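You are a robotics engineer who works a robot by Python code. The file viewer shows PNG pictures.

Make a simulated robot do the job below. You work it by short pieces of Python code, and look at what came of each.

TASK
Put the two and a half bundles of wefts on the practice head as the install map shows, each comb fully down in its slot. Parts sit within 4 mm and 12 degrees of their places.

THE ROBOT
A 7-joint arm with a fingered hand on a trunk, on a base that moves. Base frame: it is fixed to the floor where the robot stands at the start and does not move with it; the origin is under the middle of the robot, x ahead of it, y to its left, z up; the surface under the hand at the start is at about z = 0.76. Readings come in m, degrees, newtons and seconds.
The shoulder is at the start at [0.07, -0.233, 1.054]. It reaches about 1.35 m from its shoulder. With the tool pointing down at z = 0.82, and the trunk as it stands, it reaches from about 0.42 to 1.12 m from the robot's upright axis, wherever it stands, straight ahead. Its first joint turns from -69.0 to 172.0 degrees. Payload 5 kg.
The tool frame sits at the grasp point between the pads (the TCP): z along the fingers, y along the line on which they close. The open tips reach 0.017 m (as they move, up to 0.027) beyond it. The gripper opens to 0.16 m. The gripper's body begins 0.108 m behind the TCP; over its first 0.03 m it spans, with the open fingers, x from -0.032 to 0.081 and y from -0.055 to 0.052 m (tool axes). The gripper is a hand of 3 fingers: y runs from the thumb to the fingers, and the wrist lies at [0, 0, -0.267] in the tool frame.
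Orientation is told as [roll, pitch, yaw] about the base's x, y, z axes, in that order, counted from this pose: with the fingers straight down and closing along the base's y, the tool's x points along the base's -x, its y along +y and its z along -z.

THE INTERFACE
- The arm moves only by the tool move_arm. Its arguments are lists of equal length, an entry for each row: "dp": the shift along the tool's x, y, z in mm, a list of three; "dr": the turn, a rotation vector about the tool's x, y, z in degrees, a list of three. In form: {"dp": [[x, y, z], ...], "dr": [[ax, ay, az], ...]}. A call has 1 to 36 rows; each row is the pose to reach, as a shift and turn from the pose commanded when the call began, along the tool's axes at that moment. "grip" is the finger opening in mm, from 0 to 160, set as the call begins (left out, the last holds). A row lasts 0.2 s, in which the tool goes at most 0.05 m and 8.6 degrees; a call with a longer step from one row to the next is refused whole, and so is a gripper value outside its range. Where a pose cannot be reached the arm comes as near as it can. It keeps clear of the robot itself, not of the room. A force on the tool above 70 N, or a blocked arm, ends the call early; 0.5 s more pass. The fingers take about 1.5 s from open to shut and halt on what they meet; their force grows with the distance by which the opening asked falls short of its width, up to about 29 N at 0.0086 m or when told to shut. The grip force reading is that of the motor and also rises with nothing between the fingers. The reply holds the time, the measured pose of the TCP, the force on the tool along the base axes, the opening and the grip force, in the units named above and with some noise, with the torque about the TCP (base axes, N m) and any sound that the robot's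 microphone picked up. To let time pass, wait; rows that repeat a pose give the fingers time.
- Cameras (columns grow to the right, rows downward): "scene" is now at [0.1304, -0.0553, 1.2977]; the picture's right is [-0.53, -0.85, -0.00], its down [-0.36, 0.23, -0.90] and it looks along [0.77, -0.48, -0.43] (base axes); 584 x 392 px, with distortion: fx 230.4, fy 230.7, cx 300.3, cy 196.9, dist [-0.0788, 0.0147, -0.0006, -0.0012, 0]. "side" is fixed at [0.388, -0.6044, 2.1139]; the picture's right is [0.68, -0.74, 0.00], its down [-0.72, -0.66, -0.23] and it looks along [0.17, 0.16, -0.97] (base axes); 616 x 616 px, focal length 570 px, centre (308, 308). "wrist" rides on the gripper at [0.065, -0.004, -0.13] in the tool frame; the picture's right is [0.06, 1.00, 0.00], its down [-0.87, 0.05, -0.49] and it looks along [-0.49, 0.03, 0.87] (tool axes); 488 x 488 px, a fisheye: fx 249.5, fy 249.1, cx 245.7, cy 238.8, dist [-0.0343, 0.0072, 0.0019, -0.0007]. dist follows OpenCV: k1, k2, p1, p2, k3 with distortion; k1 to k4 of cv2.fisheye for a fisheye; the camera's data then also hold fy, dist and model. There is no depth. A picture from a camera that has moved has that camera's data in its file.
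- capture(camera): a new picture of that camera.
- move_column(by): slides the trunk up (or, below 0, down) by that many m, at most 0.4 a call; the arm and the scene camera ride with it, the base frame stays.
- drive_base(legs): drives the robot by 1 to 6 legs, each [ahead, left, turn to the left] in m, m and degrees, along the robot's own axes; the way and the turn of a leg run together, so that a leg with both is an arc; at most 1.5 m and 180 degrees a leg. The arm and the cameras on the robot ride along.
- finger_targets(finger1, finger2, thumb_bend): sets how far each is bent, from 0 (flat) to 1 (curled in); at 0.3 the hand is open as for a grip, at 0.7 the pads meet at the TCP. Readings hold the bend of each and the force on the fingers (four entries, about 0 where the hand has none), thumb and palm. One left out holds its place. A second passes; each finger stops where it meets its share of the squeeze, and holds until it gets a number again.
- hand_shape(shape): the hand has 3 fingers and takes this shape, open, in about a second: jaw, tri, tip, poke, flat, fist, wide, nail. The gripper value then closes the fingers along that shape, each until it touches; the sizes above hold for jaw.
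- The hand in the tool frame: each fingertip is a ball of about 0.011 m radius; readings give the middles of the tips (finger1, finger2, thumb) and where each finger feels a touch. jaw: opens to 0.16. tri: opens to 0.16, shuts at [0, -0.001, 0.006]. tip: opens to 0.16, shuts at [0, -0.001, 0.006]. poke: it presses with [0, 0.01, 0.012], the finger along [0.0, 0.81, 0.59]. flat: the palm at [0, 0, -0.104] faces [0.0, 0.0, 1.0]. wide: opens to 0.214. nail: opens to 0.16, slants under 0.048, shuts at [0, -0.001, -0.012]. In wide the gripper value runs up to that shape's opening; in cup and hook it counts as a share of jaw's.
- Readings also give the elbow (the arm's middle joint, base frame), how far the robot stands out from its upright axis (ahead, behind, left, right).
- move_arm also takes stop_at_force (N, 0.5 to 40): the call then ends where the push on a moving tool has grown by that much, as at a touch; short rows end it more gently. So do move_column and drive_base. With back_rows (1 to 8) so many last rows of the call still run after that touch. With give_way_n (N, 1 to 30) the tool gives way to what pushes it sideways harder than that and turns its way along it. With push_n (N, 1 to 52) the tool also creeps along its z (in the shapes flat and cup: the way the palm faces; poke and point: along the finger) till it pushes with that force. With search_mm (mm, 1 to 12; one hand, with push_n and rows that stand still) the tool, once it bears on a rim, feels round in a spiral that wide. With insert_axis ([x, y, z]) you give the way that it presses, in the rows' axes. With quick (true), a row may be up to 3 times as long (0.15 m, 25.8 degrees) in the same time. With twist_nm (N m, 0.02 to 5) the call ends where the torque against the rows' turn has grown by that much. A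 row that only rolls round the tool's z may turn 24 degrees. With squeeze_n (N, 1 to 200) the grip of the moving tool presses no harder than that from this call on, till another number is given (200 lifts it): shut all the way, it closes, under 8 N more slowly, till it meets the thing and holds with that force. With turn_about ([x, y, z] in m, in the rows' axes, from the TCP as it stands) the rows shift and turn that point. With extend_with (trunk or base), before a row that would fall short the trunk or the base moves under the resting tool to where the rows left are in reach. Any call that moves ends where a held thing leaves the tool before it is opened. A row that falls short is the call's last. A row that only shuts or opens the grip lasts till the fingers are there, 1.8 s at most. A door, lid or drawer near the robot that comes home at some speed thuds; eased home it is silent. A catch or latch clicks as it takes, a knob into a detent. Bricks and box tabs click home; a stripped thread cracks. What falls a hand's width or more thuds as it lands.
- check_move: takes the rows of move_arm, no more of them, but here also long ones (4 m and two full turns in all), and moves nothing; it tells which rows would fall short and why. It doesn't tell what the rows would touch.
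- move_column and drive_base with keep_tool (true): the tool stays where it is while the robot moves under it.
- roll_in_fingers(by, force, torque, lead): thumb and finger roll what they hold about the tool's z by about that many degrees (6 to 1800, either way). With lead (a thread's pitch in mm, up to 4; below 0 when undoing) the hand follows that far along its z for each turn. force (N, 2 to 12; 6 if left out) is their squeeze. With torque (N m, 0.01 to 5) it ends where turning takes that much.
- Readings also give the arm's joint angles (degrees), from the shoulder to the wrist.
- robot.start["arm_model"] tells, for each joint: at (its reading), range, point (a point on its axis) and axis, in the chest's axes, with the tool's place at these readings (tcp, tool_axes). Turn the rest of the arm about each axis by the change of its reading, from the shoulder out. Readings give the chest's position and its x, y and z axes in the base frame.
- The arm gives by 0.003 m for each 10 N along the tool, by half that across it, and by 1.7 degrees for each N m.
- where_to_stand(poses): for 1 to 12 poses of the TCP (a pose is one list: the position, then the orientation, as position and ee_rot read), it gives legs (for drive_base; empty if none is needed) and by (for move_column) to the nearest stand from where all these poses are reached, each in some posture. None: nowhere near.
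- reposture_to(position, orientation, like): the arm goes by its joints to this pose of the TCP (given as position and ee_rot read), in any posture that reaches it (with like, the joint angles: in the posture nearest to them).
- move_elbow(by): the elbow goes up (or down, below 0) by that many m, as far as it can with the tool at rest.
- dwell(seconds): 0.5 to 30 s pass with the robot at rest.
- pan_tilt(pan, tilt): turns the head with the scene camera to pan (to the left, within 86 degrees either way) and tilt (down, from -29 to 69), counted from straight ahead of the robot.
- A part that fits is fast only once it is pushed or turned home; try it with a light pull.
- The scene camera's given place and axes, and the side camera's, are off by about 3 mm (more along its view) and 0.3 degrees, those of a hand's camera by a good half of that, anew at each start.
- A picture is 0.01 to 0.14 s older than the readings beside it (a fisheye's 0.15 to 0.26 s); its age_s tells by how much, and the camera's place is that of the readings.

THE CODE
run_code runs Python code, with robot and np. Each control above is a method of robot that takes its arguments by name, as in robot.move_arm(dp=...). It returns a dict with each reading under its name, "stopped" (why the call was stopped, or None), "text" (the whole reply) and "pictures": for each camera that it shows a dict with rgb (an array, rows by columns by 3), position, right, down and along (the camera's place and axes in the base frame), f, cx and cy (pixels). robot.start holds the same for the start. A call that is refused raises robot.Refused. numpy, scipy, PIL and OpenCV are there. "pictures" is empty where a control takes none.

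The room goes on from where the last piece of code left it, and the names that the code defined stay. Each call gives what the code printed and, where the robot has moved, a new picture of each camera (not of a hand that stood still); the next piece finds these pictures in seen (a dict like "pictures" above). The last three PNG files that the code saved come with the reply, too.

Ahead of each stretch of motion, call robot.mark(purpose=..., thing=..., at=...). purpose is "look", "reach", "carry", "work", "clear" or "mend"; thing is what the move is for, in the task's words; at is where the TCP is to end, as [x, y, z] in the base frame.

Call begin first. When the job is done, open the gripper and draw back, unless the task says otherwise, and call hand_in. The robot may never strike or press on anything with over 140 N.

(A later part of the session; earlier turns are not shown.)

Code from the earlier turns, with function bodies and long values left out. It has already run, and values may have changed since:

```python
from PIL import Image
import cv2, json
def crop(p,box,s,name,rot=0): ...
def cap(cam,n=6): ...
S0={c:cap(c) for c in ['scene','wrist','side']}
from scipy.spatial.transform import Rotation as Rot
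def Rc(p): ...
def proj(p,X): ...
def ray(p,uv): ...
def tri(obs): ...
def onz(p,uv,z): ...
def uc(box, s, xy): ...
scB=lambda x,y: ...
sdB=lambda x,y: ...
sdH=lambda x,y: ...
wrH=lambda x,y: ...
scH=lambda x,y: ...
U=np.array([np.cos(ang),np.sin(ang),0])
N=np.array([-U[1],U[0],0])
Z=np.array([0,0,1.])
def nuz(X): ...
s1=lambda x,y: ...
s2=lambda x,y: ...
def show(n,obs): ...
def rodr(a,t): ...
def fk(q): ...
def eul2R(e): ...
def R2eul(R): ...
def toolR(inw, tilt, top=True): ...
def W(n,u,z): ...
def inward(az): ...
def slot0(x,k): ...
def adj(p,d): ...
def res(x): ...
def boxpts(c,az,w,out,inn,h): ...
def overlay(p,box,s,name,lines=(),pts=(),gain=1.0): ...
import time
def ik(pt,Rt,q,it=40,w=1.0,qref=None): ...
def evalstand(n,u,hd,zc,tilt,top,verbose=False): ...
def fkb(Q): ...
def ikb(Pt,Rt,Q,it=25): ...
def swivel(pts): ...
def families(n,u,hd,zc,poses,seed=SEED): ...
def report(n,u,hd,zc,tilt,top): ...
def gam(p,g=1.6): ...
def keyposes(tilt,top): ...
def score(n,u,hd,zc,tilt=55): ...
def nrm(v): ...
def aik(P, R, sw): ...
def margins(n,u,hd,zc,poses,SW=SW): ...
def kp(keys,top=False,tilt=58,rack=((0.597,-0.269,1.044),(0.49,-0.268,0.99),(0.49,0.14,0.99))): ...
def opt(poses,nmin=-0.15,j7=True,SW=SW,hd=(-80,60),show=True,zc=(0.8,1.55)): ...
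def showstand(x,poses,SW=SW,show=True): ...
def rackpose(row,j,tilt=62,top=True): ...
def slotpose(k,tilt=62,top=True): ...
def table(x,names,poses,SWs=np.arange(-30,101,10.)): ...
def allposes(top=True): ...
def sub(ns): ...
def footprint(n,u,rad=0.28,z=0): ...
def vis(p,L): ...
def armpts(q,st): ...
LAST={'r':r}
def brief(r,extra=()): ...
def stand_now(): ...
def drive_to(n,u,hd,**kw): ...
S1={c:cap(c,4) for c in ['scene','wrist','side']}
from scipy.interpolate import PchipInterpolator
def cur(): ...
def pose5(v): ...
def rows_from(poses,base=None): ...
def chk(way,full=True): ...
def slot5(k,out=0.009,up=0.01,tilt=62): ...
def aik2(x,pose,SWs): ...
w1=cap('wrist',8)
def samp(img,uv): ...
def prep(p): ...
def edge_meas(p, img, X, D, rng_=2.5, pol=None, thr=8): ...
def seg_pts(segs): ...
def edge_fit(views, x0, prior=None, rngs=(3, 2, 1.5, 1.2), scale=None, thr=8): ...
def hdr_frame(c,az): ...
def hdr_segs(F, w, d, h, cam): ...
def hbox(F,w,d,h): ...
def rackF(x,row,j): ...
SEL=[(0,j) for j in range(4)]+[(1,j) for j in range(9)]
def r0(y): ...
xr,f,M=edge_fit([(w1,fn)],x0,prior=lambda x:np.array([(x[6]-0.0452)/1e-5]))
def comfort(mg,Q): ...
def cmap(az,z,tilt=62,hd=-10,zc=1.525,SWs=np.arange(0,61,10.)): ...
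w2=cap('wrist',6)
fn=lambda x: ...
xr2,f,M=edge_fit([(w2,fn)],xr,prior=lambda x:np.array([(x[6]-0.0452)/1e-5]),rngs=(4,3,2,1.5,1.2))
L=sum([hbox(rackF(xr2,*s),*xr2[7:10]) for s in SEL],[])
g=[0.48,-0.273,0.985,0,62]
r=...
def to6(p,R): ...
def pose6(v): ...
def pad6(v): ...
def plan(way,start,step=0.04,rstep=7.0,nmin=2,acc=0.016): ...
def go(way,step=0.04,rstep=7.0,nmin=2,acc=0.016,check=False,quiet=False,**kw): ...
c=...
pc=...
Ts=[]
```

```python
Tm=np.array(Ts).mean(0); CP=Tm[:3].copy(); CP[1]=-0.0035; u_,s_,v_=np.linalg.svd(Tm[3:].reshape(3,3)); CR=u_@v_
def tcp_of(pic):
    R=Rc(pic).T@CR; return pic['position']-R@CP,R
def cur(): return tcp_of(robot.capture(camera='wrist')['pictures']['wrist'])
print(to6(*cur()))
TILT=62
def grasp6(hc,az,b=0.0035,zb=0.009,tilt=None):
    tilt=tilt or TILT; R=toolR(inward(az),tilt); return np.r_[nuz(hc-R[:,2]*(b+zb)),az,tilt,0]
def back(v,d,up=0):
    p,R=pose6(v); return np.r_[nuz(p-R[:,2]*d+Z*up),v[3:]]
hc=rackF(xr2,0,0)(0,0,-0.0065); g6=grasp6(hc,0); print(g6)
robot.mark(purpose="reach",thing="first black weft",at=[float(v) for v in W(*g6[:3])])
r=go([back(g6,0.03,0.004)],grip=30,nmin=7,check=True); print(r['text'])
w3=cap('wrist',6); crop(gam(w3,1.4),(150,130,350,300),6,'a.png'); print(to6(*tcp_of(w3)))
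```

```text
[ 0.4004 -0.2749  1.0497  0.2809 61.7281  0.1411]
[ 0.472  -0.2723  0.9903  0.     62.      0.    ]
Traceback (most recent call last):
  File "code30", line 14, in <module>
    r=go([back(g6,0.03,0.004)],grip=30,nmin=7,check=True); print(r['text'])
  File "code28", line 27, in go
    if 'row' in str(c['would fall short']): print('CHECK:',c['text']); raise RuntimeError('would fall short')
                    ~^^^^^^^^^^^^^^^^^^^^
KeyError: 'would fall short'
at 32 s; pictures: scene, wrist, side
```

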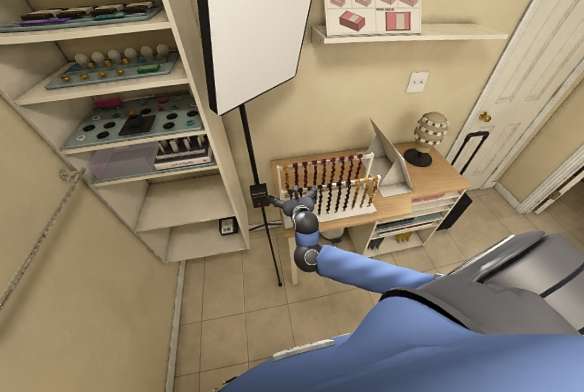

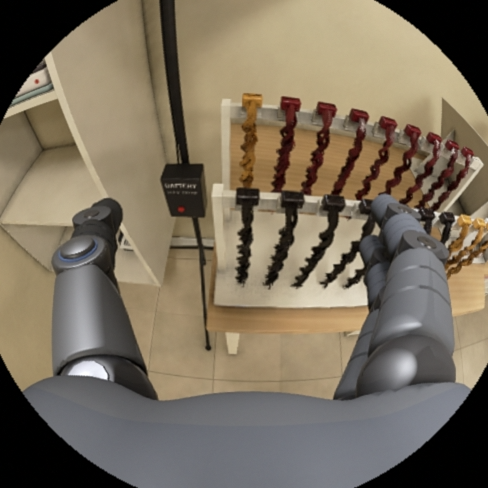

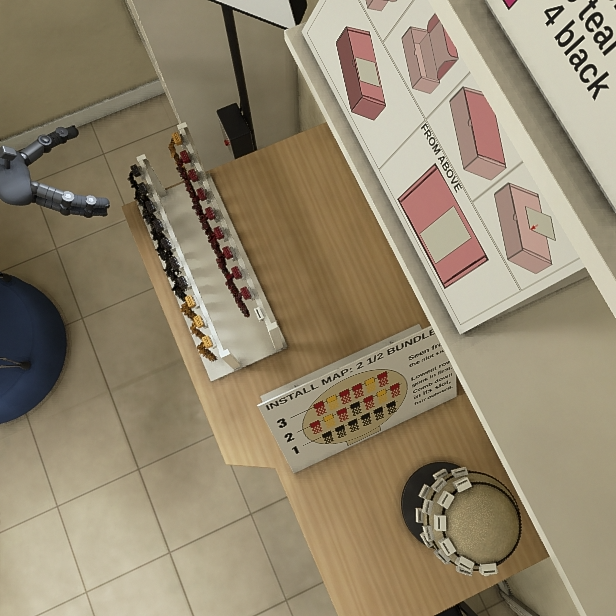

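```python
def go(way,step=0.04,rstep=7.0,nmin=2,acc=0.016,check=False,quiet=False,**kw):
    base=cur(); P=plan(way,to6(*base),step,rstep,nmin,acc)
    dp,dr=rows_from([pose6(v) for v in P],base)
    if check:
        c=robot.check_move(dp=dp,dr=dr)
        if 'would fall short' in c: print('CHECK:',c['text']); raise RuntimeError('would fall short')
    r=robot.move_arm(dp=dp,dr=dr,**kw); LAST['r']=r
    if not quiet: brief(r); print('   rows',len(dp),'err',((to6(*cur())-pad6(way[-1]))*[1e3,1e3,1e3,1,1,1]).round(1))
    return r
r=go([back(g6,0.03,0.004)],grip=30,nmin=7,check=True); print(r['text'])
w3=cap('wrist',6); crop(gam(w3,1.4),(150,130,350,300),6,'a.png'); print(to6(*tcp_of(w3)))
```

```text
t 34.2 nuz [ 0.4444 -0.272   1.0089] F [-0.1, 0.1, -1.1] w 0.0304 ff 0.2 q [6.6, 35.5, -43.0, 121.0, 55.1, -58.3, 100.5] stop None
   rows 7 err [-0.4  0.8  0.  -0.1  0.2  0.1]
time: 34.2
position: [0.5156, 0.0752, 1.0089]
ee_rot: [-0.1, 62.1, 156.7]
wrist_force: [-0.1, 0.1, -1.1]
ft_torque: [-0.06, 0.0, -0.01]
width: 0.0304
finger_force: 0.2
shape: jaw
bend: [0.64, 0.63, 0.62]
finger forces: [0.1, 0.1, 0.0, 0.0, 0.0, 0.0]
fingertips: [[0.0152, 0.0238, 0.0063], [-0.0153, 0.0243, 0.0069], [0.0, -0.0277, 0.0041]]
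joint angles: [6.6, 35.5, -43.0, 121.0, 55.1, -58.3, 100.5]
elbow: [-0.1112, -0.0766, 1.0567]
joints allow a turn about the tool's z of: [100.0, -330.0]
trunk travel left (down, up): [-0.914, 0.026]
robot x, y, heading: [-0.1648, 0.4807, -10.1]
stands out: [0.775, 0.28, 0.28, 0.64]
chest position: [-0.1657, 0.4726, 1.5247]
chest axes: [[0.9846, -0.175, -0.0024], [0.175, 0.9846, 0.0039], [0.0017, -0.0043, 1.0]]
head pan, tilt: [-24.9, 48.0]
[ 0.4451 -0.2715  1.0084 -0.1071 62.1516  0.1011]
at 34 s; pictures: scene, wrist, side, a.png
```

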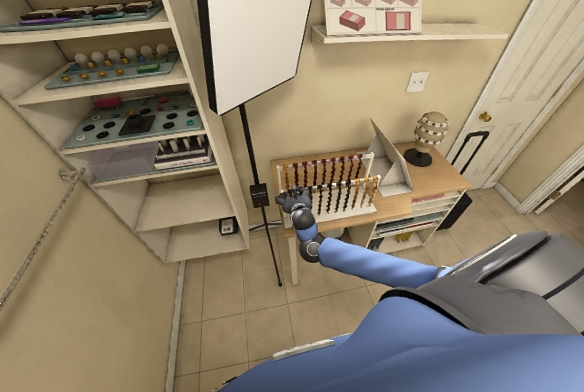

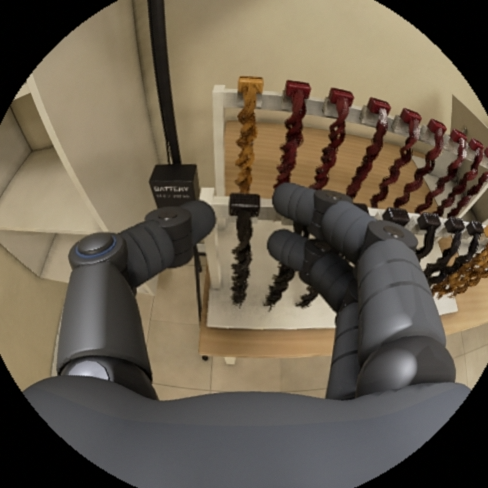

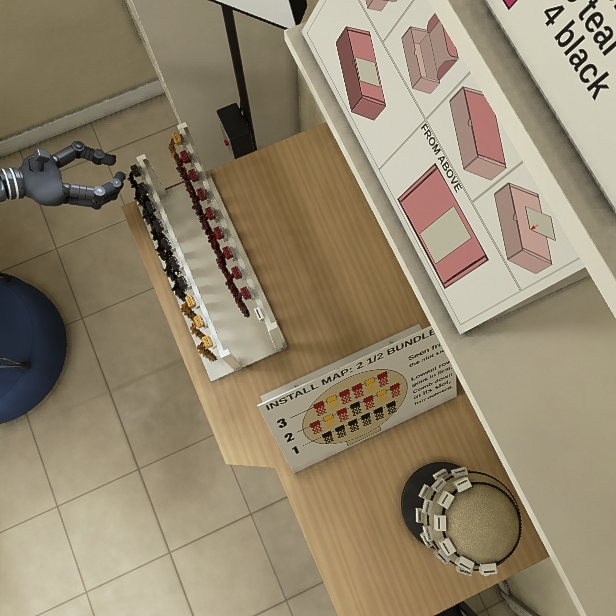

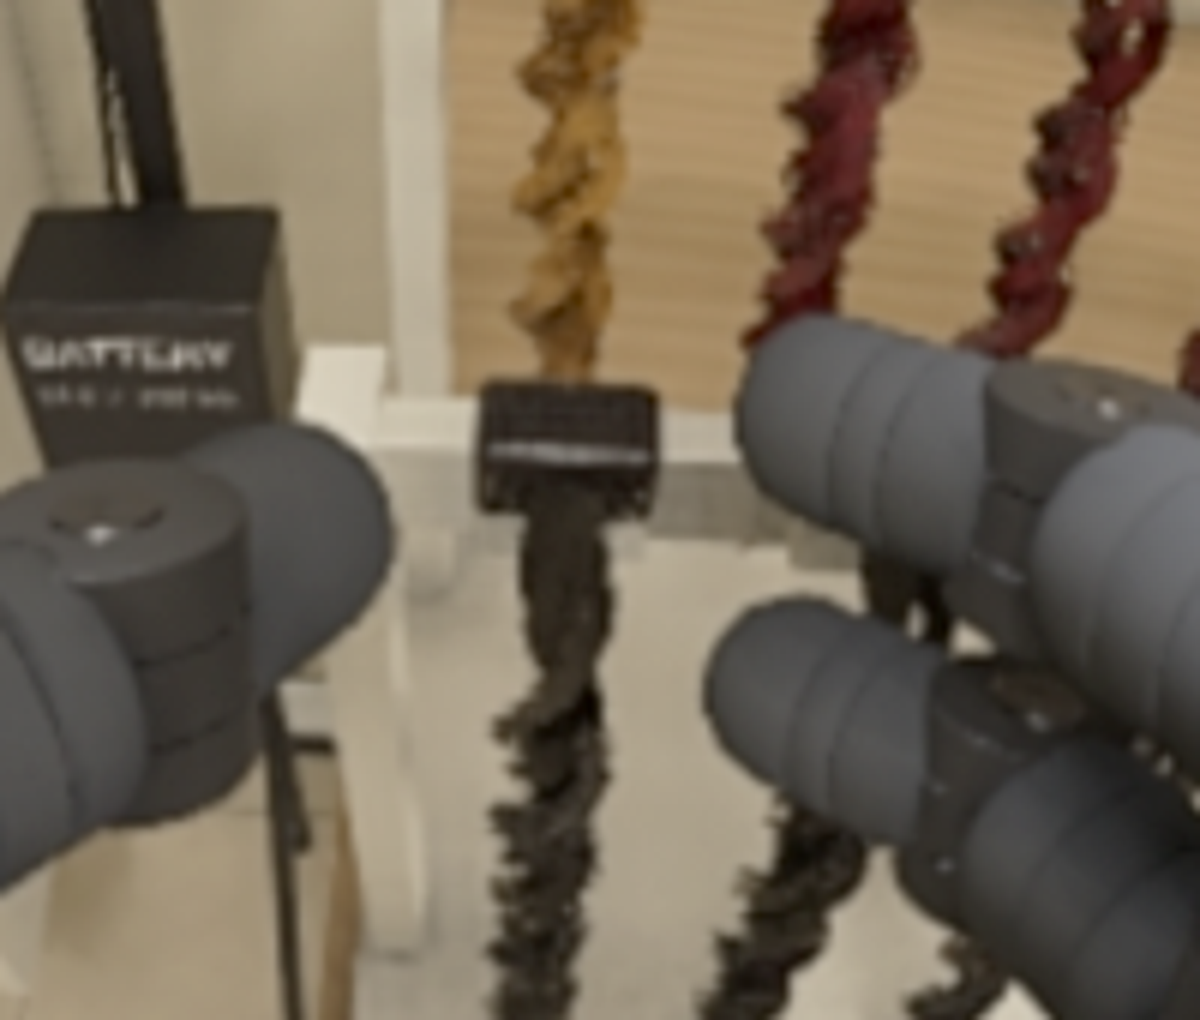

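```python
TIPS3=np.array(LAST['r']['fingertips']); TIPS2=np.array([[0.0154,0.0898,0.0061],[-0.0152,0.0906,0.0059],[0.0001,-0.0921,0.005]])
def toolpic(pic,d=np.zeros(6)):
    q=dict(pic); R=CR@Rot.from_rotvec(np.radians(d[3:6])).as_matrix().T
    q['position']=CP+d[:3]*1e-3; q['right'],q['down'],q['along']=R; return q
def ball_segs(p,c,rad,a0,a1,k=10):
    v=c-p['position']; D=np.linalg.norm(v); v=v/D; e1=nrm(p['right']-v*(v@p['right'])); e2=np.cross(v,e1)
    cc=c-v*rad**2/D; rr=rad*np.sqrt(1-(rad/D)**2); S=[]
    for a in np.radians(np.linspace(a0,a1,k)):
        o=e1*np.cos(a)-e2*np.sin(a); t=np.cross(v,o); S.append((cc+rr*o-t*1e-4,cc+rr*o+t*1e-4,1))
    return S
def f3(x):
    p=toolpic(w3,x); return p,ball_segs(p,TIPS3[0],x[6],150,240)+ball_segs(p,TIPS3[0],x[6],80,110,3)+ball_segs(p,TIPS3[1],x[6],90,240,14)+ball_segs(p,TIPS3[2],x[6],-45,110,14)
def f2(x):
    p=toolpic(w2,x); return p,ball_segs(p,TIPS2[0],x[6],60,190)+ball_segs(p,TIPS2[1],x[6],100,190,6)+ball_segs(p,TIPS2[2],x[6],-20,110,12)
xc,f,M=edge_fit([(w3,f3),(w2,f2)],np.r_[np.zeros(6),0.011],prior=lambda x:np.r_[x[:3]/2,x[3:6]/0.2],rngs=(5,3,2,1.5)); print(xc,np.std(f.fun))
p,S=f3(xc); im1=overlay(p,(150,160,350,280),5,None,pts=[s[0] for s in S],gain=1.4)
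p,S=f2(xc); im2=overlay(p,(60,180,460,280),2.5,None,pts=[s[0] for s in S],gain=1.4)
def vstack(ims,name):
    im=Image.new('RGB',(max(i.width for i in ims),sum(i.height for i in ims))); y=0
    for i in ims: im.paste(i,(0,y)); y+=i.height
    im.save(name)
vstack([im1,im2],'a.png')
def toolray(pic,uv,x):
    p=toolpic(pic,xc); d=ray(p,uv); return p['position']+d*(x-p['position'][0])/d[0]
print('f1 DIP',toolray(w3,uc((150,130),6,(1100,400)),0.028),'f2 DIP',toolray(w3,uc((150,130),6,(1035,695)),-0.002),'thumb DIP',toolray(w3,uc((150,130),6,(105,510)),0.013),'f1 PIP',toolray(w3,(393,232),0.03),'th PIP',toolray(w3,(96,245),0.016))
fn=lambda x:(w3,sum([hdr_segs(rackF(x,*s),*x[7:10],w3['position']) for s in [(0,0),(0,5),(0,6)]+[(1,j) for j in range(9)]],[]))
xr3,f,M=edge_fit([(w3,fn)],xr2,prior=lambda x:np.array([(x[6]-0.0452)/1e-5]),rngs=(3,2,1.5,1.2)); print(xr2,xr3,np.std(f.fun),sep='\n')
```

```text
[-2.1055  0.4288  0.7503  0.6058  0.0943 -0.4047  0.0101] 1.684938102793893
f1 DIP [ 0.028   0.0407 -0.0192] f2 DIP [-0.002   0.0424 -0.0155] thumb DIP [ 0.013  -0.0397 -0.0211] f1 PIP [ 0.03    0.0528 -0.0584] th PIP [ 0.016  -0.0589 -0.0584]
[ 0.483  -0.2723  0.9909  0.5894 -0.2733  1.0458  0.0452  0.022   0.0117  0.0129  0.0004]
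[ 0.4835 -0.2719  0.9894  0.592  -0.2719  1.0435  0.0452  0.0221  0.0119  0.0132  0.0001]
0.8240345449369645
at 34 s; pictures: a.png
```

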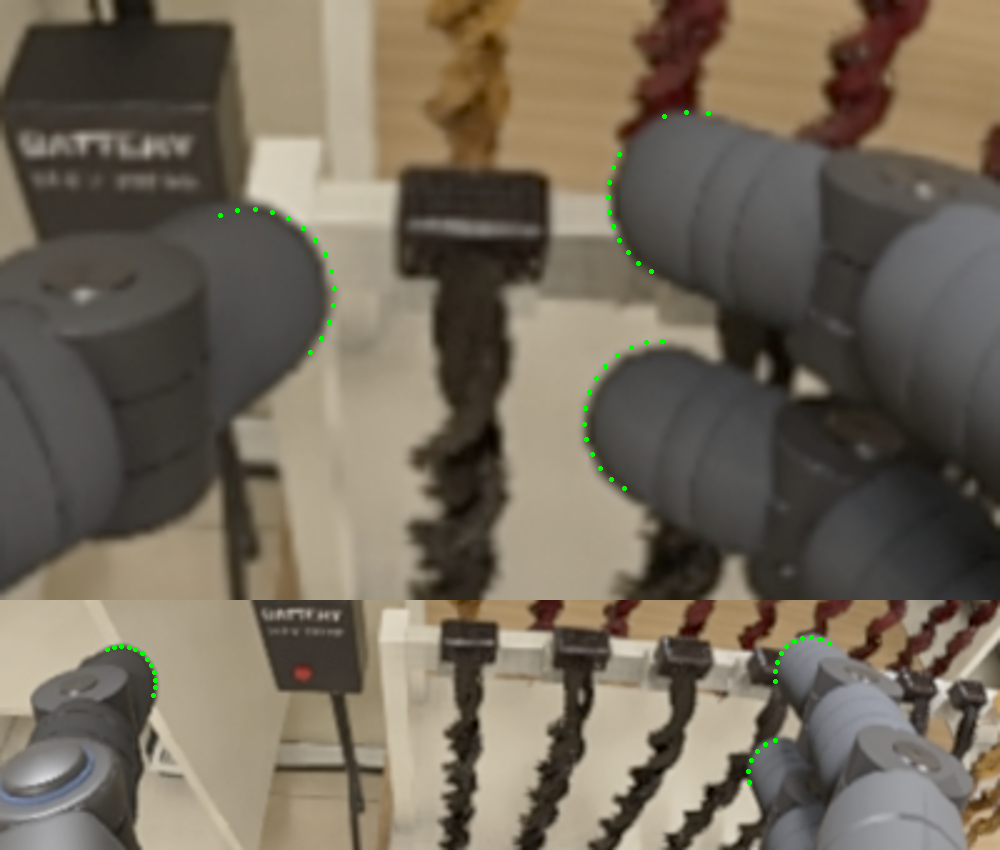

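```python
pn=toolpic(w3); pk=toolpic(w3,xc)
def nom_of_true(X): return pn['position']+Rc(pn).T@(Rc(pk)@(X-pk['position']))
DC=nom_of_true(np.array([0,0,0.009]))-np.array([0,0,0.009]); print('true tool point appears shifted by',DC*1e3)
def grasp6(hc,az,off=(0,0,0.009),tilt=None):
    tilt=tilt or TILT; R=toolR(inward(az),tilt); return np.r_[nuz(hc-R@(np.array(off)+DC)),az,tilt,0]
hc=rackF(xr3,0,0)(0,0,-0.0066); g6=grasp6(hc,0,(0,0,0.009)); print(g6)
robot.mark(purpose="reach",thing="first black weft",at=[float(v) for v in W(*g6[:3])])
r=go([g6],nmin=4,stop_at_force=4); print(r['fingertips'],r['finger forces'])
w4=cap('wrist',6); crop(gam(w4,1.5),(180,160,330,280),7,'a.png')
```

```text
true tool point appears shifted by [ 1.8521  0.5902 -0.8922]
[ 0.4755 -0.2725  0.985   0.     62.      0.    ]
t 36.6 nuz [ 0.473  -0.2733  0.9879] F [-2.1, 1.0, 2.2] w 0.0299 ff 0.1 q [8.1, 35.6, -42.7, 116.4, 48.8, -57.2, 107.1] stop stopped in row 4: the force on the tool changed by as much as was asked; the commanded pose now lies on the row's line, as far along as the tool got
   rows 4 err [-2.3 -2.1  3.8 -0.4  0.1 -0.3]
[[0.0143, 0.0253, 0.0051], [-0.015, 0.0254, 0.0075], [-0.0003, -0.027, 0.0048]] [0.0, 0.1, 0.0, 0.0, 0.0, 0.0]
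at 37 s; pictures: scene, wrist, side, a.png
```

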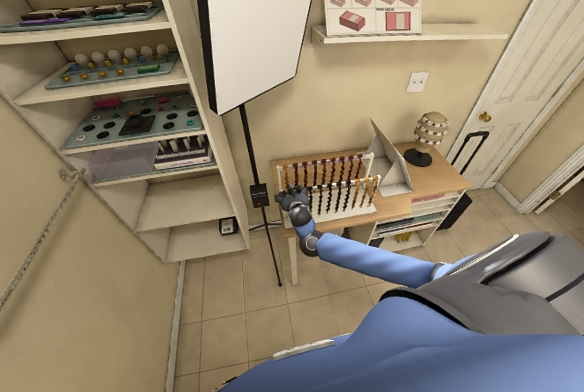

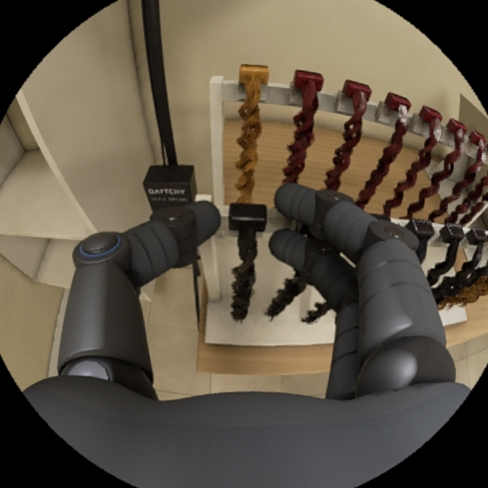

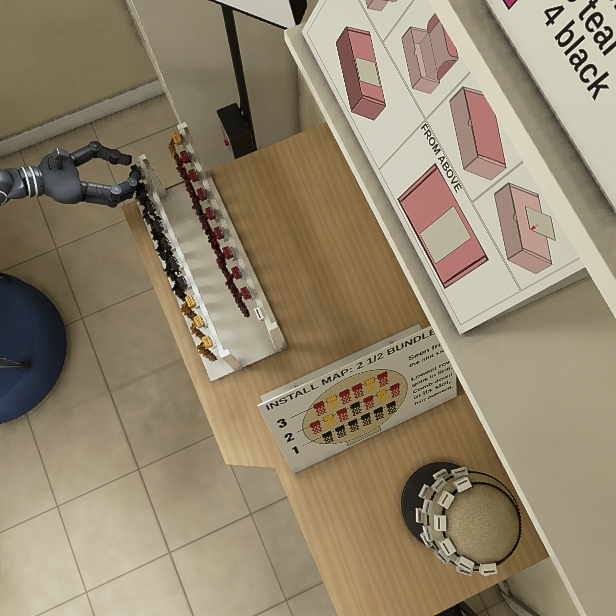

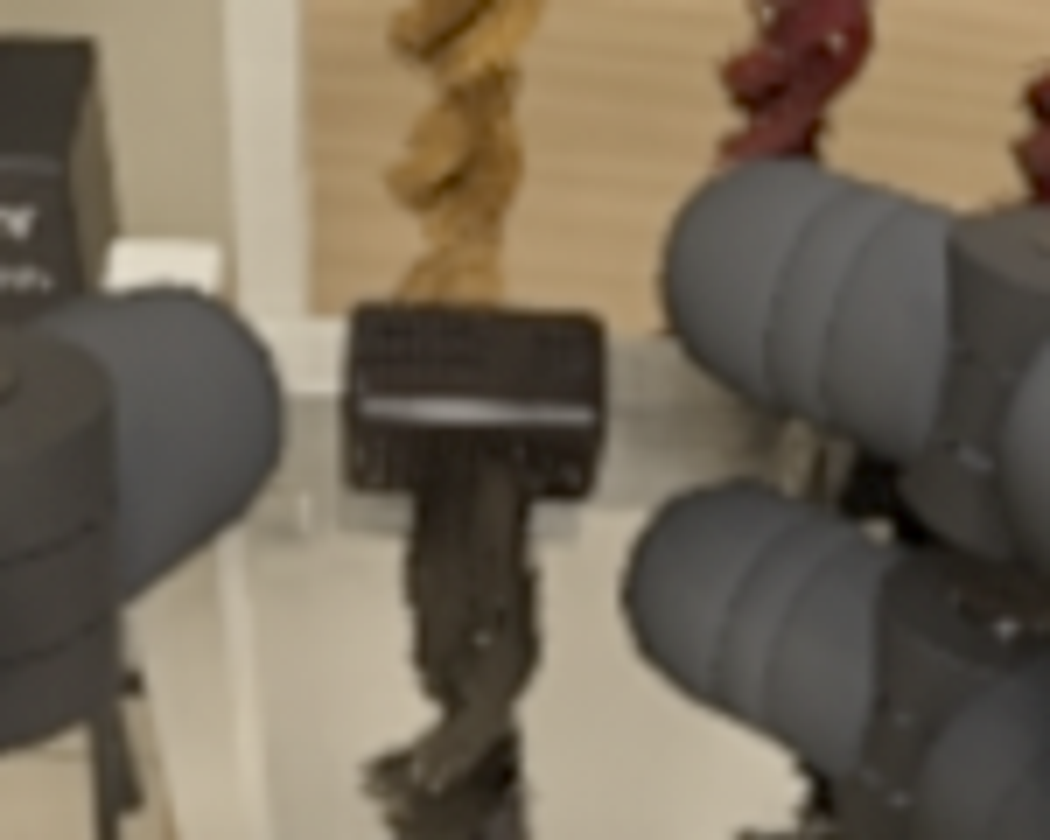

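```python
print({k:v for k,v in r.items() if k in ('wrist_force','ft_torque','finger forces') or 'touch' in k})
p,R=cur(); print('F tool',R.T@np.array(r['wrist_force']),'T tool',R.T@np.array(r['ft_torque']))
def hdr_in_tool(pic,x,s):
    p,R=tcp_of(pic); return R.T@(rackF(x,*s)(0,0,-0.0066)-p)-DC
fn=lambda x:(w4,sum([hdr_segs(rackF(x,*s),*x[7:10],w4['position']) for s in [(0,0)]+[(1,j) for j in range(9)]],[]))
xr4,f,M=edge_fit([(w4,fn)],xr3,prior=lambda x:np.r_[(x[6]-0.0452)/1e-5,((x[:3]-x[3:6])-(xr2[:3]-xr2[3:6]))/1e-3],rngs=(3,2,1.5,1.2)); print(xr3,xr4,np.std(f.fun),sep='\n')
print(hdr_in_tool(w4,xr4,(0,0)),hdr_in_tool(w4,xr4,(0,1)))
sd4=cap('side',6); crop(gam(sd4,1.6),(90,135,170,215),11,'a.png')
L=sum([hbox(rackF(xr4,0,j),*xr4[7:10]) for j in range(3)],[])
overlay(w4,(180,160,380,320),5,'b.png',[(a,b,(0,255,0)) for a,b in L],gain=1.6)
```

```text
{'wrist_force': [-2.1, 1.0, 2.2], 'ft_torque': [-0.07, 0.08, -0.07], 'finger forces': [0.0, 0.1, 0.0, 0.0, 0.0, 0.0]}
F tool [ 0.858  -0.0745 -3.0836] T tool [-0.1066 -0.0459 -0.0522]
[ 0.4835 -0.2719  0.9894  0.592  -0.2719  1.0435  0.0452  0.0221  0.0119  0.0132  0.0001]
[ 0.4825 -0.2733  0.9922  0.5903 -0.2739  1.0458  0.0452  0.0222  0.0119  0.0132  0.0003]
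0.9147000472025247
[-0.0003  0.0007  0.0106] [-0.0002  0.0459  0.0111]
at 37 s; pictures: a.png, b.png
```

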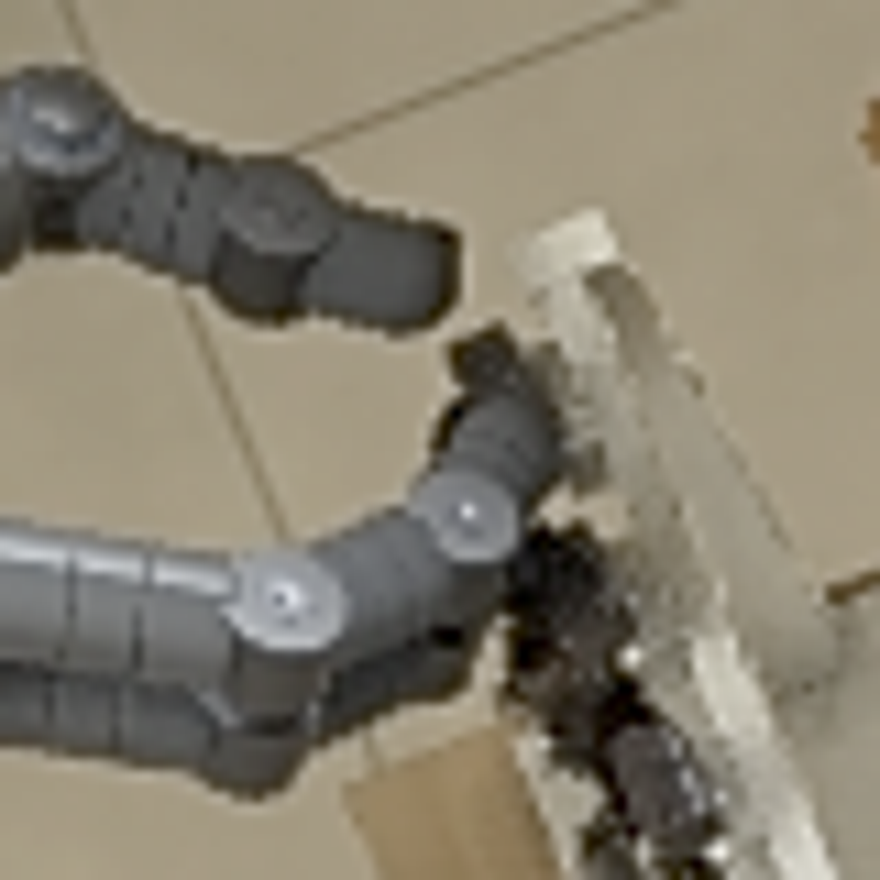

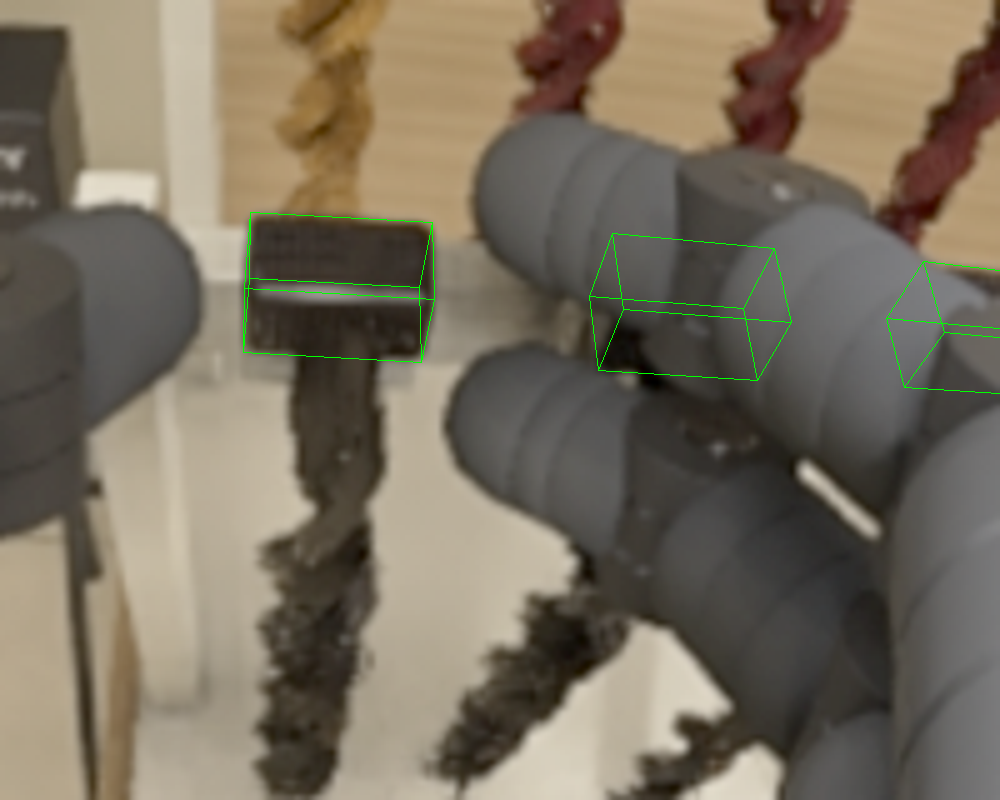

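```python
def rel(dps,drs=None,**kw):
    r=robot.move_arm(dp=[[float(x) for x in d] for d in dps],dr=[[float(x) for x in d] for d in drs] if drs is not None else [[0,0,0]]*len(dps),**kw); LAST['r']=r; brief(r); return r
r=rel([[0,0.2,0.5],[0,0.4,1.0]],grip=24); print(r['fingertips'])
w5=cap('wrist',4)
r=rel([[0,0,0]]*3,grip=0,squeeze_n=10); print(r['text'])
w6=cap('wrist',4)
def cropim(p,box,s,g=1.5):
    im=Image.fromarray(gam(p,g)).crop(box); return im.resize((int(im.width*s),int(im.height*s)),Image.BICUBIC)
def hstack(ims,name=None):
    im=Image.new('RGB',(sum(i.width for i in ims),max(i.height for i in ims))); x=0
    for i in ims: im.paste(i,(x,0)); x+=i.width
    if name: im.save(name)
    return im
BX=(200,175,300,275)
hstack([cropim(w5,BX,6),cropim(w6,BX,6)],'a.png')
```

```text
t 37.7 nuz [ 0.4753 -0.2733  0.9873] F [0.4, 1.1, 0.3] w 0.0239 ff 0.1 q [8.1, 35.7, -42.5, 116.3, 48.2, -57.0, 107.8] stop None
[[0.0156, 0.0219, 0.0058], [-0.0153, 0.023, 0.0059], [-0.0002, -0.0232, 0.0049]]
t 39.8 nuz [ 0.4756 -0.2734  0.9871] F [0.9, 2.7, 2.6] w 0.0111 ff 6.5 q [8.0, 35.7, -42.5, 116.2, 47.9, -57.0, 108.0] stop None
time: 39.8
position: [0.5448, 0.0642, 0.9871]
ee_rot: [-0.1, 62.2, 156.5]
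wrist_force: [0.9, 2.7, 2.6]
mean force: [0.04, 0.7, 0.65]
ft_torque: [0.0, 0.0, -0.07]
width: 0.0111
finger_force: 6.5
shape: jaw
bend: [0.73, 0.65, 0.66]
finger forces: [0.1, 2.5, 0.0, 0.0, 5.1, 0.0]
fingertips: [[0.0144, 0.0029, 0.0034], [-0.0152, 0.0199, 0.0064], [0.0004, -0.0188, 0.0038]]
touch: [-, [-0.0114, 0.0136, 0.0106], [-0.0009, -0.0081, 0.0051]]
joint angles: [8.0, 35.7, -42.5, 116.2, 47.9, -57.0, 108.0]
elbow: [-0.0993, -0.08, 1.0604]
joints allow a turn about the tool's z of: [90.0, -360.0]
trunk travel left (down, up): [-0.915, 0.025]
robot x, y, heading: [-0.1648, 0.4807, -10.1]
stands out: [0.803, 0.28, 0.28, 0.642]
chest position: [-0.1655, 0.4757, 1.5235]
chest axes: [[0.9846, -0.1749, -0.0025], [0.1749, 0.9846, 0.0037], [0.0018, -0.0041, 1.0]]
head pan, tilt: [-24.9, 48.0]
at 40 s; pictures: scene, wrist, side, a.png
```

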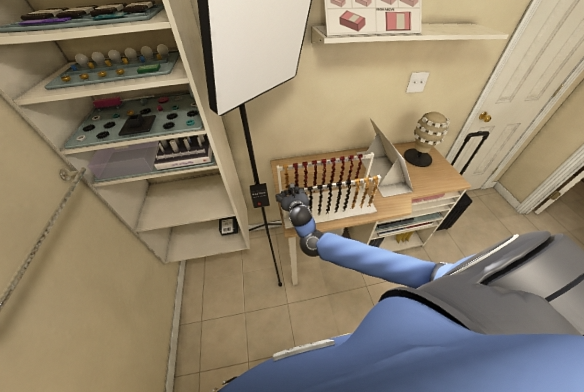

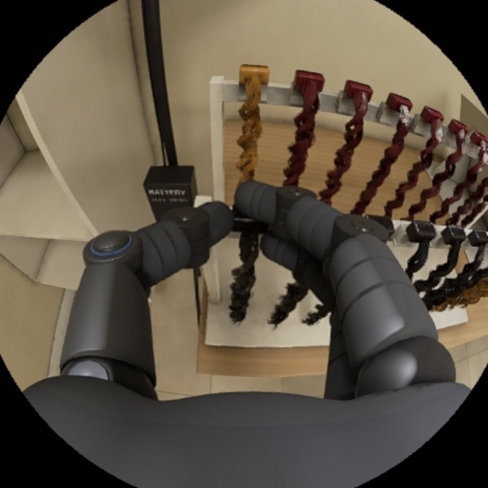

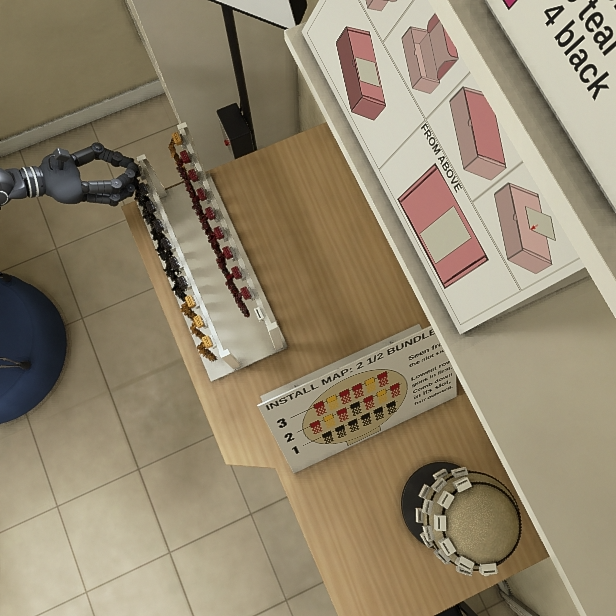

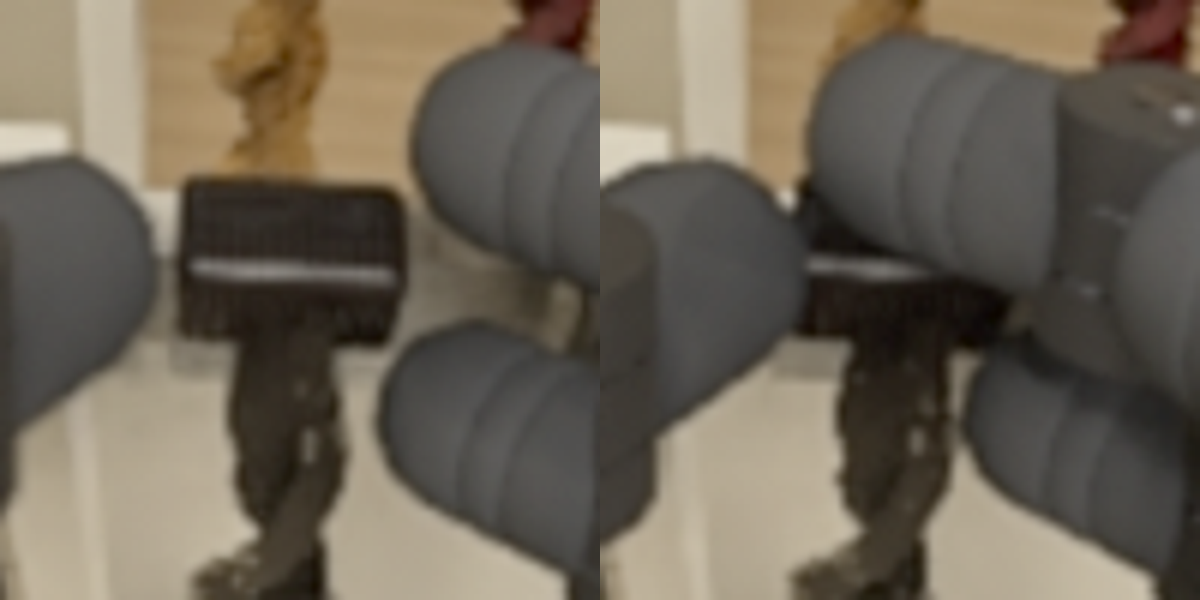

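```python
robot.mark(purpose="mend",thing="grip on the first black weft",at=[float(v) for v in W(*g6[:3])])
r=rel([[0,0,0]],grip=22); print(r['fingertips'])
r=rel([[-1.5,0.3,2.3],[-3,0.6,4.6]],stop_at_force=4); print(r['fingertips'],r['ft_torque'])
w7=cap('wrist',4)
if r['stopped'] is None:
    r=rel([[0,0,0]]*2,grip=0,squeeze_n=10); print({k:r.get(k) for k in ['mean force','finger forces','fingertips','touch']})
w8=cap('wrist',4)
hstack([cropim(w7,BX,6),cropim(w8,BX,6)],'a.png')
```

```text
t 41.1 nuz [ 0.4762 -0.2721  0.9861] F [0.2, 0.2, 0.0] w 0.022 ff 0.0 q [8.0, 35.7, -42.5, 116.2, 47.9, -57.0, 108.0] stop None
[[0.0143, 0.0211, 0.0069], [-0.0153, 0.0208, 0.006], [-0.0001, -0.0241, 0.0048]]
t 42.0 nuz [ 0.4777 -0.272   0.9824] F [-0.3, 1.3, 3.1] w 0.0212 ff 0.0 q [7.9, 35.6, -42.3, 115.6, 47.4, -56.6, 108.5] stop None
[[0.0143, 0.0211, 0.0069], [-0.0153, 0.0208, 0.006], [0.0003, -0.0229, 0.0049]] [-0.08, 0.06, -0.06]
t 43.7 nuz [ 0.4779 -0.272   0.9822] F [0.2, 1.3, 1.9] w 0.0156 ff 9.3 q [8.0, 35.6, -42.3, 115.6, 47.5, -56.6, 108.4] stop None
{'mean force': [-1.08, 1.12, 2.87], 'finger forces': [3.1, 4.4, 0.0, 0.1, 10.5, 0.0], 'fingertips': [[0.0147, 0.0178, 0.0061], [-0.0145, 0.0192, 0.0076], [-0.0004, -0.0192, 0.0048]], 'touch': [[0.0084, 0.0127, 0.0107], [-0.0099, 0.0128, 0.0071], [-0.0003, -0.011, 0.0053]]}
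at 44 s; pictures: scene, wrist, side, a.png
```

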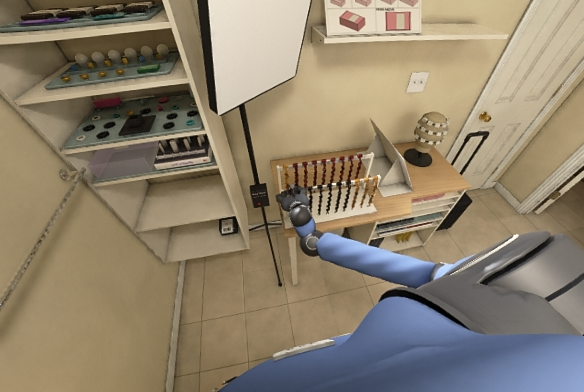

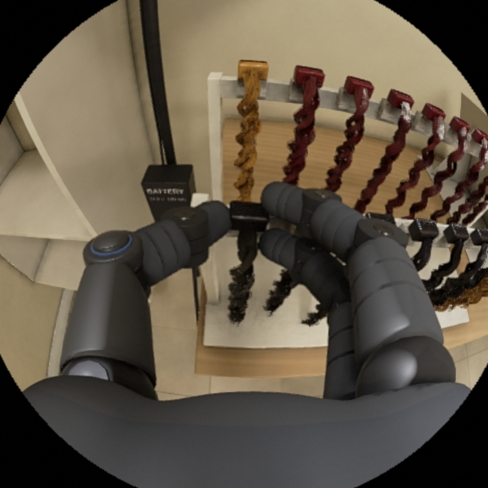

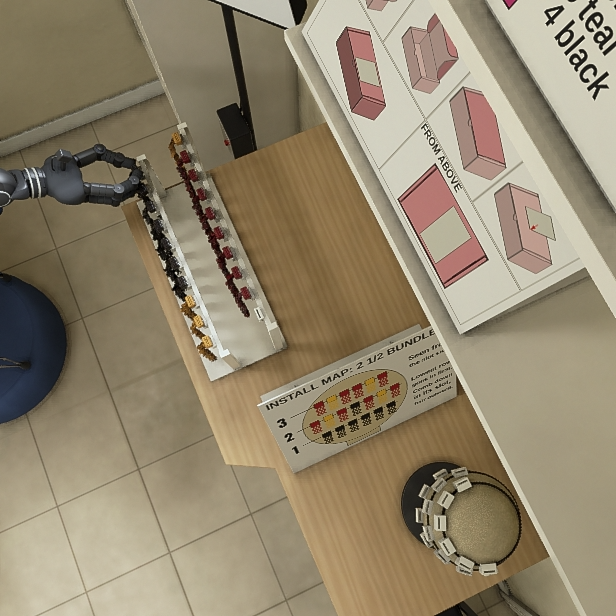

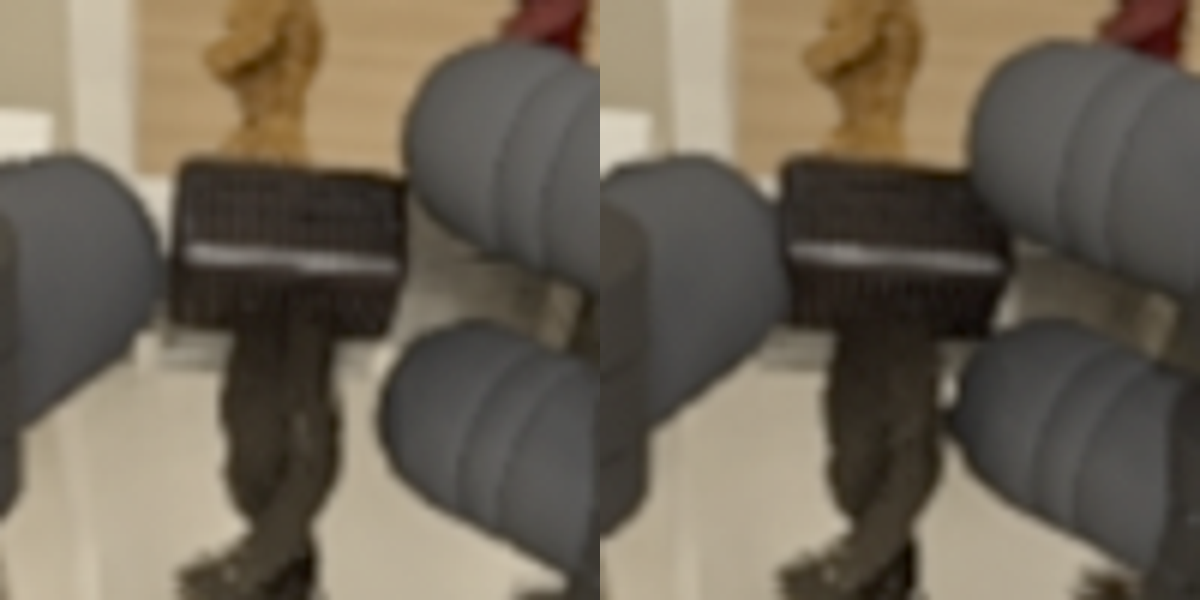

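```python
G0=to6(*cur()); print(G0)
robot.mark(purpose="carry",thing="first black weft",at=[float(v) for v in W(*G0[:3])+Z*0.024])
def wmove(ds,**kw):
    p,R=cur(); return rel([R.T@np.array(d)*1e3 for d in ds],**kw)
r=wmove([Z*h for h in (0.004,0.009,0.014,0.019,0.024)],stop_at_force=10); print({k:r.get(k) for k in ['finger forces','fingertips','touch']})
w9=cap('wrist',6)
hstack([cropim(w8,(200,175,300,295),6),cropim(w9,(200,175,300,295),6)],'a.png')
```

```text
[ 0.4768 -0.2734  0.9812 -0.173  62.1565  0.0296]
t 48.3 nuz [ 0.4769 -0.2721  1.0062] F [-0.6, 0.5, 0.5] w 0.0135 ff 10.2 q [8.4, 35.7, -41.5, 117.8, 48.3, -58.7, 106.4] stop None
{'finger forces': [4.2, 7.1, 0.0, 0.1, 9.2, 0.0], 'fingertips': [[0.0146, 0.0146, 0.0047], [-0.0153, 0.0195, 0.0068], [-0.0002, -0.0197, 0.0049]], 'touch': [[0.0074, 0.0141, 0.0118], [-0.0096, 0.015, 0.01], [-0.0014, -0.0088, 0.0052]]}
at 49 s; pictures: scene, wrist, side, a.png
```

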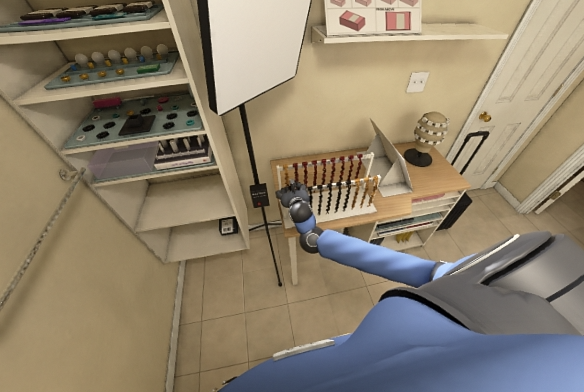

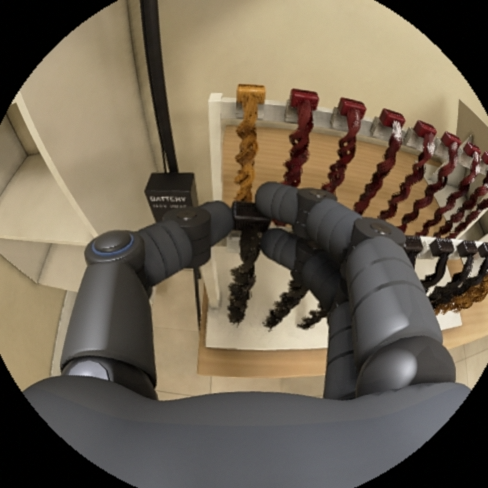

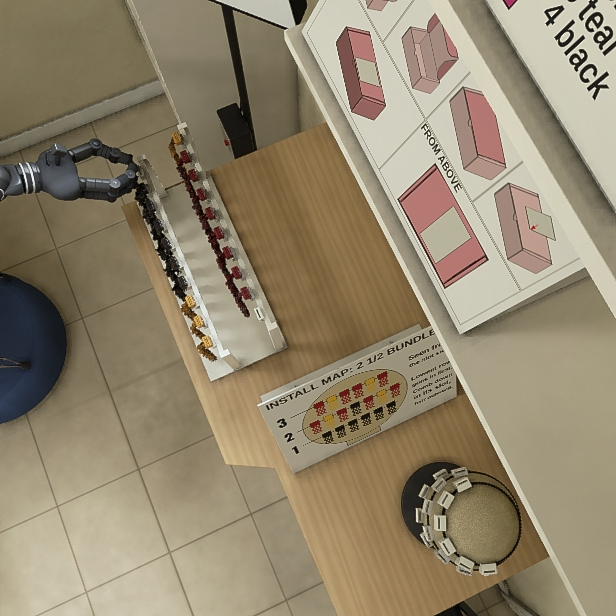

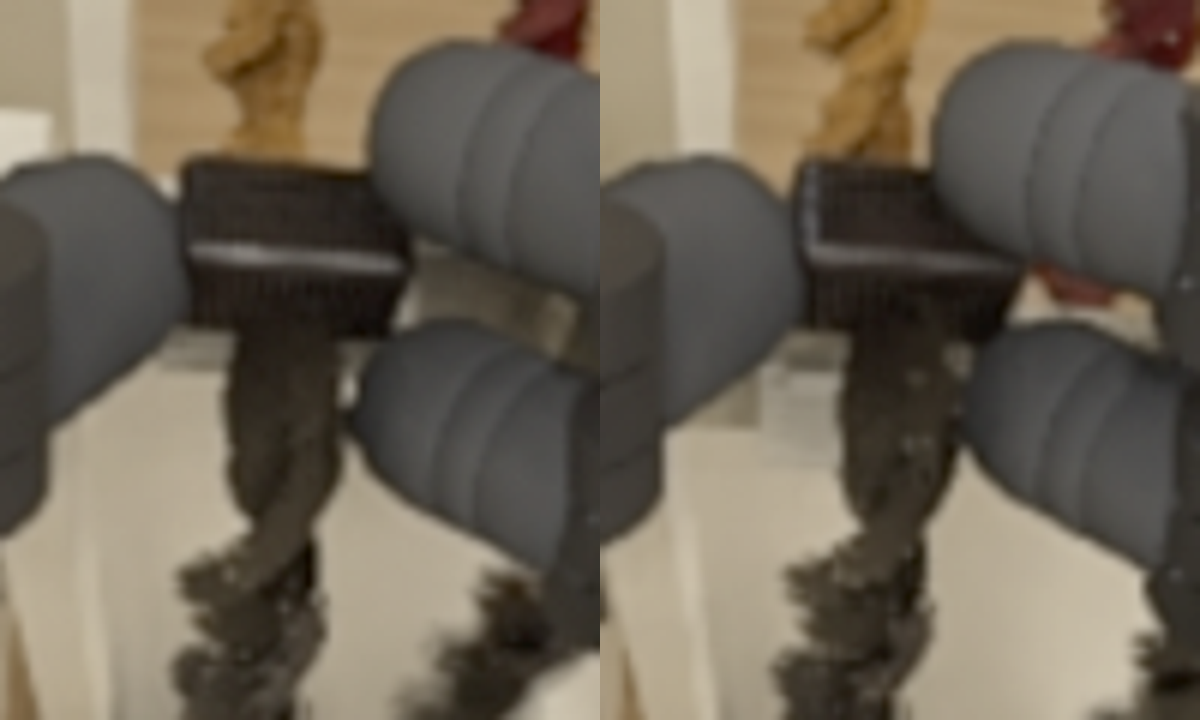

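```python
time.sleep(3.0)
w10=cap('wrist',6)
def shift(a,b,box):
    A=cv2.cvtColor(a['rgb'],cv2.COLOR_RGB2GRAY).astype(np.float32); B=cv2.cvtColor(b['rgb'],cv2.COLOR_RGB2GRAY).astype(np.float32)
    m=np.zeros(A.shape,np.uint8); m[box[1]:box[3],box[0]:box[2]]=1
    T=A[box[1]:box[3],box[0]:box[2]]; Wm=np.array([[1,0,box[0]],[0,1,box[1]]],np.float32)
    try: cc,Wm=cv2.findTransformECC(T,B,Wm,cv2.MOTION_TRANSLATION,(3,100,1e-5),None,1)
    except Exception as e: return None
    return (Wm[:,2]-box[:2]).round(2),round(cc,3)
print('header',shift(w9,w10,(230,198,255,232)),'finger1',shift(w9,w10,(252,178,285,205)),'thumb',shift(w9,w10,(205,197,232,215)))
print(LAST['r']['bend'])
hstack([cropim(w9,(215,175,295,265),7,2.0),cropim(w10,(215,175,295,265),7,2.0)],'a.png')
```

```text
header (array([-0.04,  0.02]), 0.996) finger1 (array([-0.02,  0.03]), 0.999) thumb (array([-0.02, -0.02]), 1.0)
[0.69, 0.65, 0.67]
at 50 s; pictures: a.png
```

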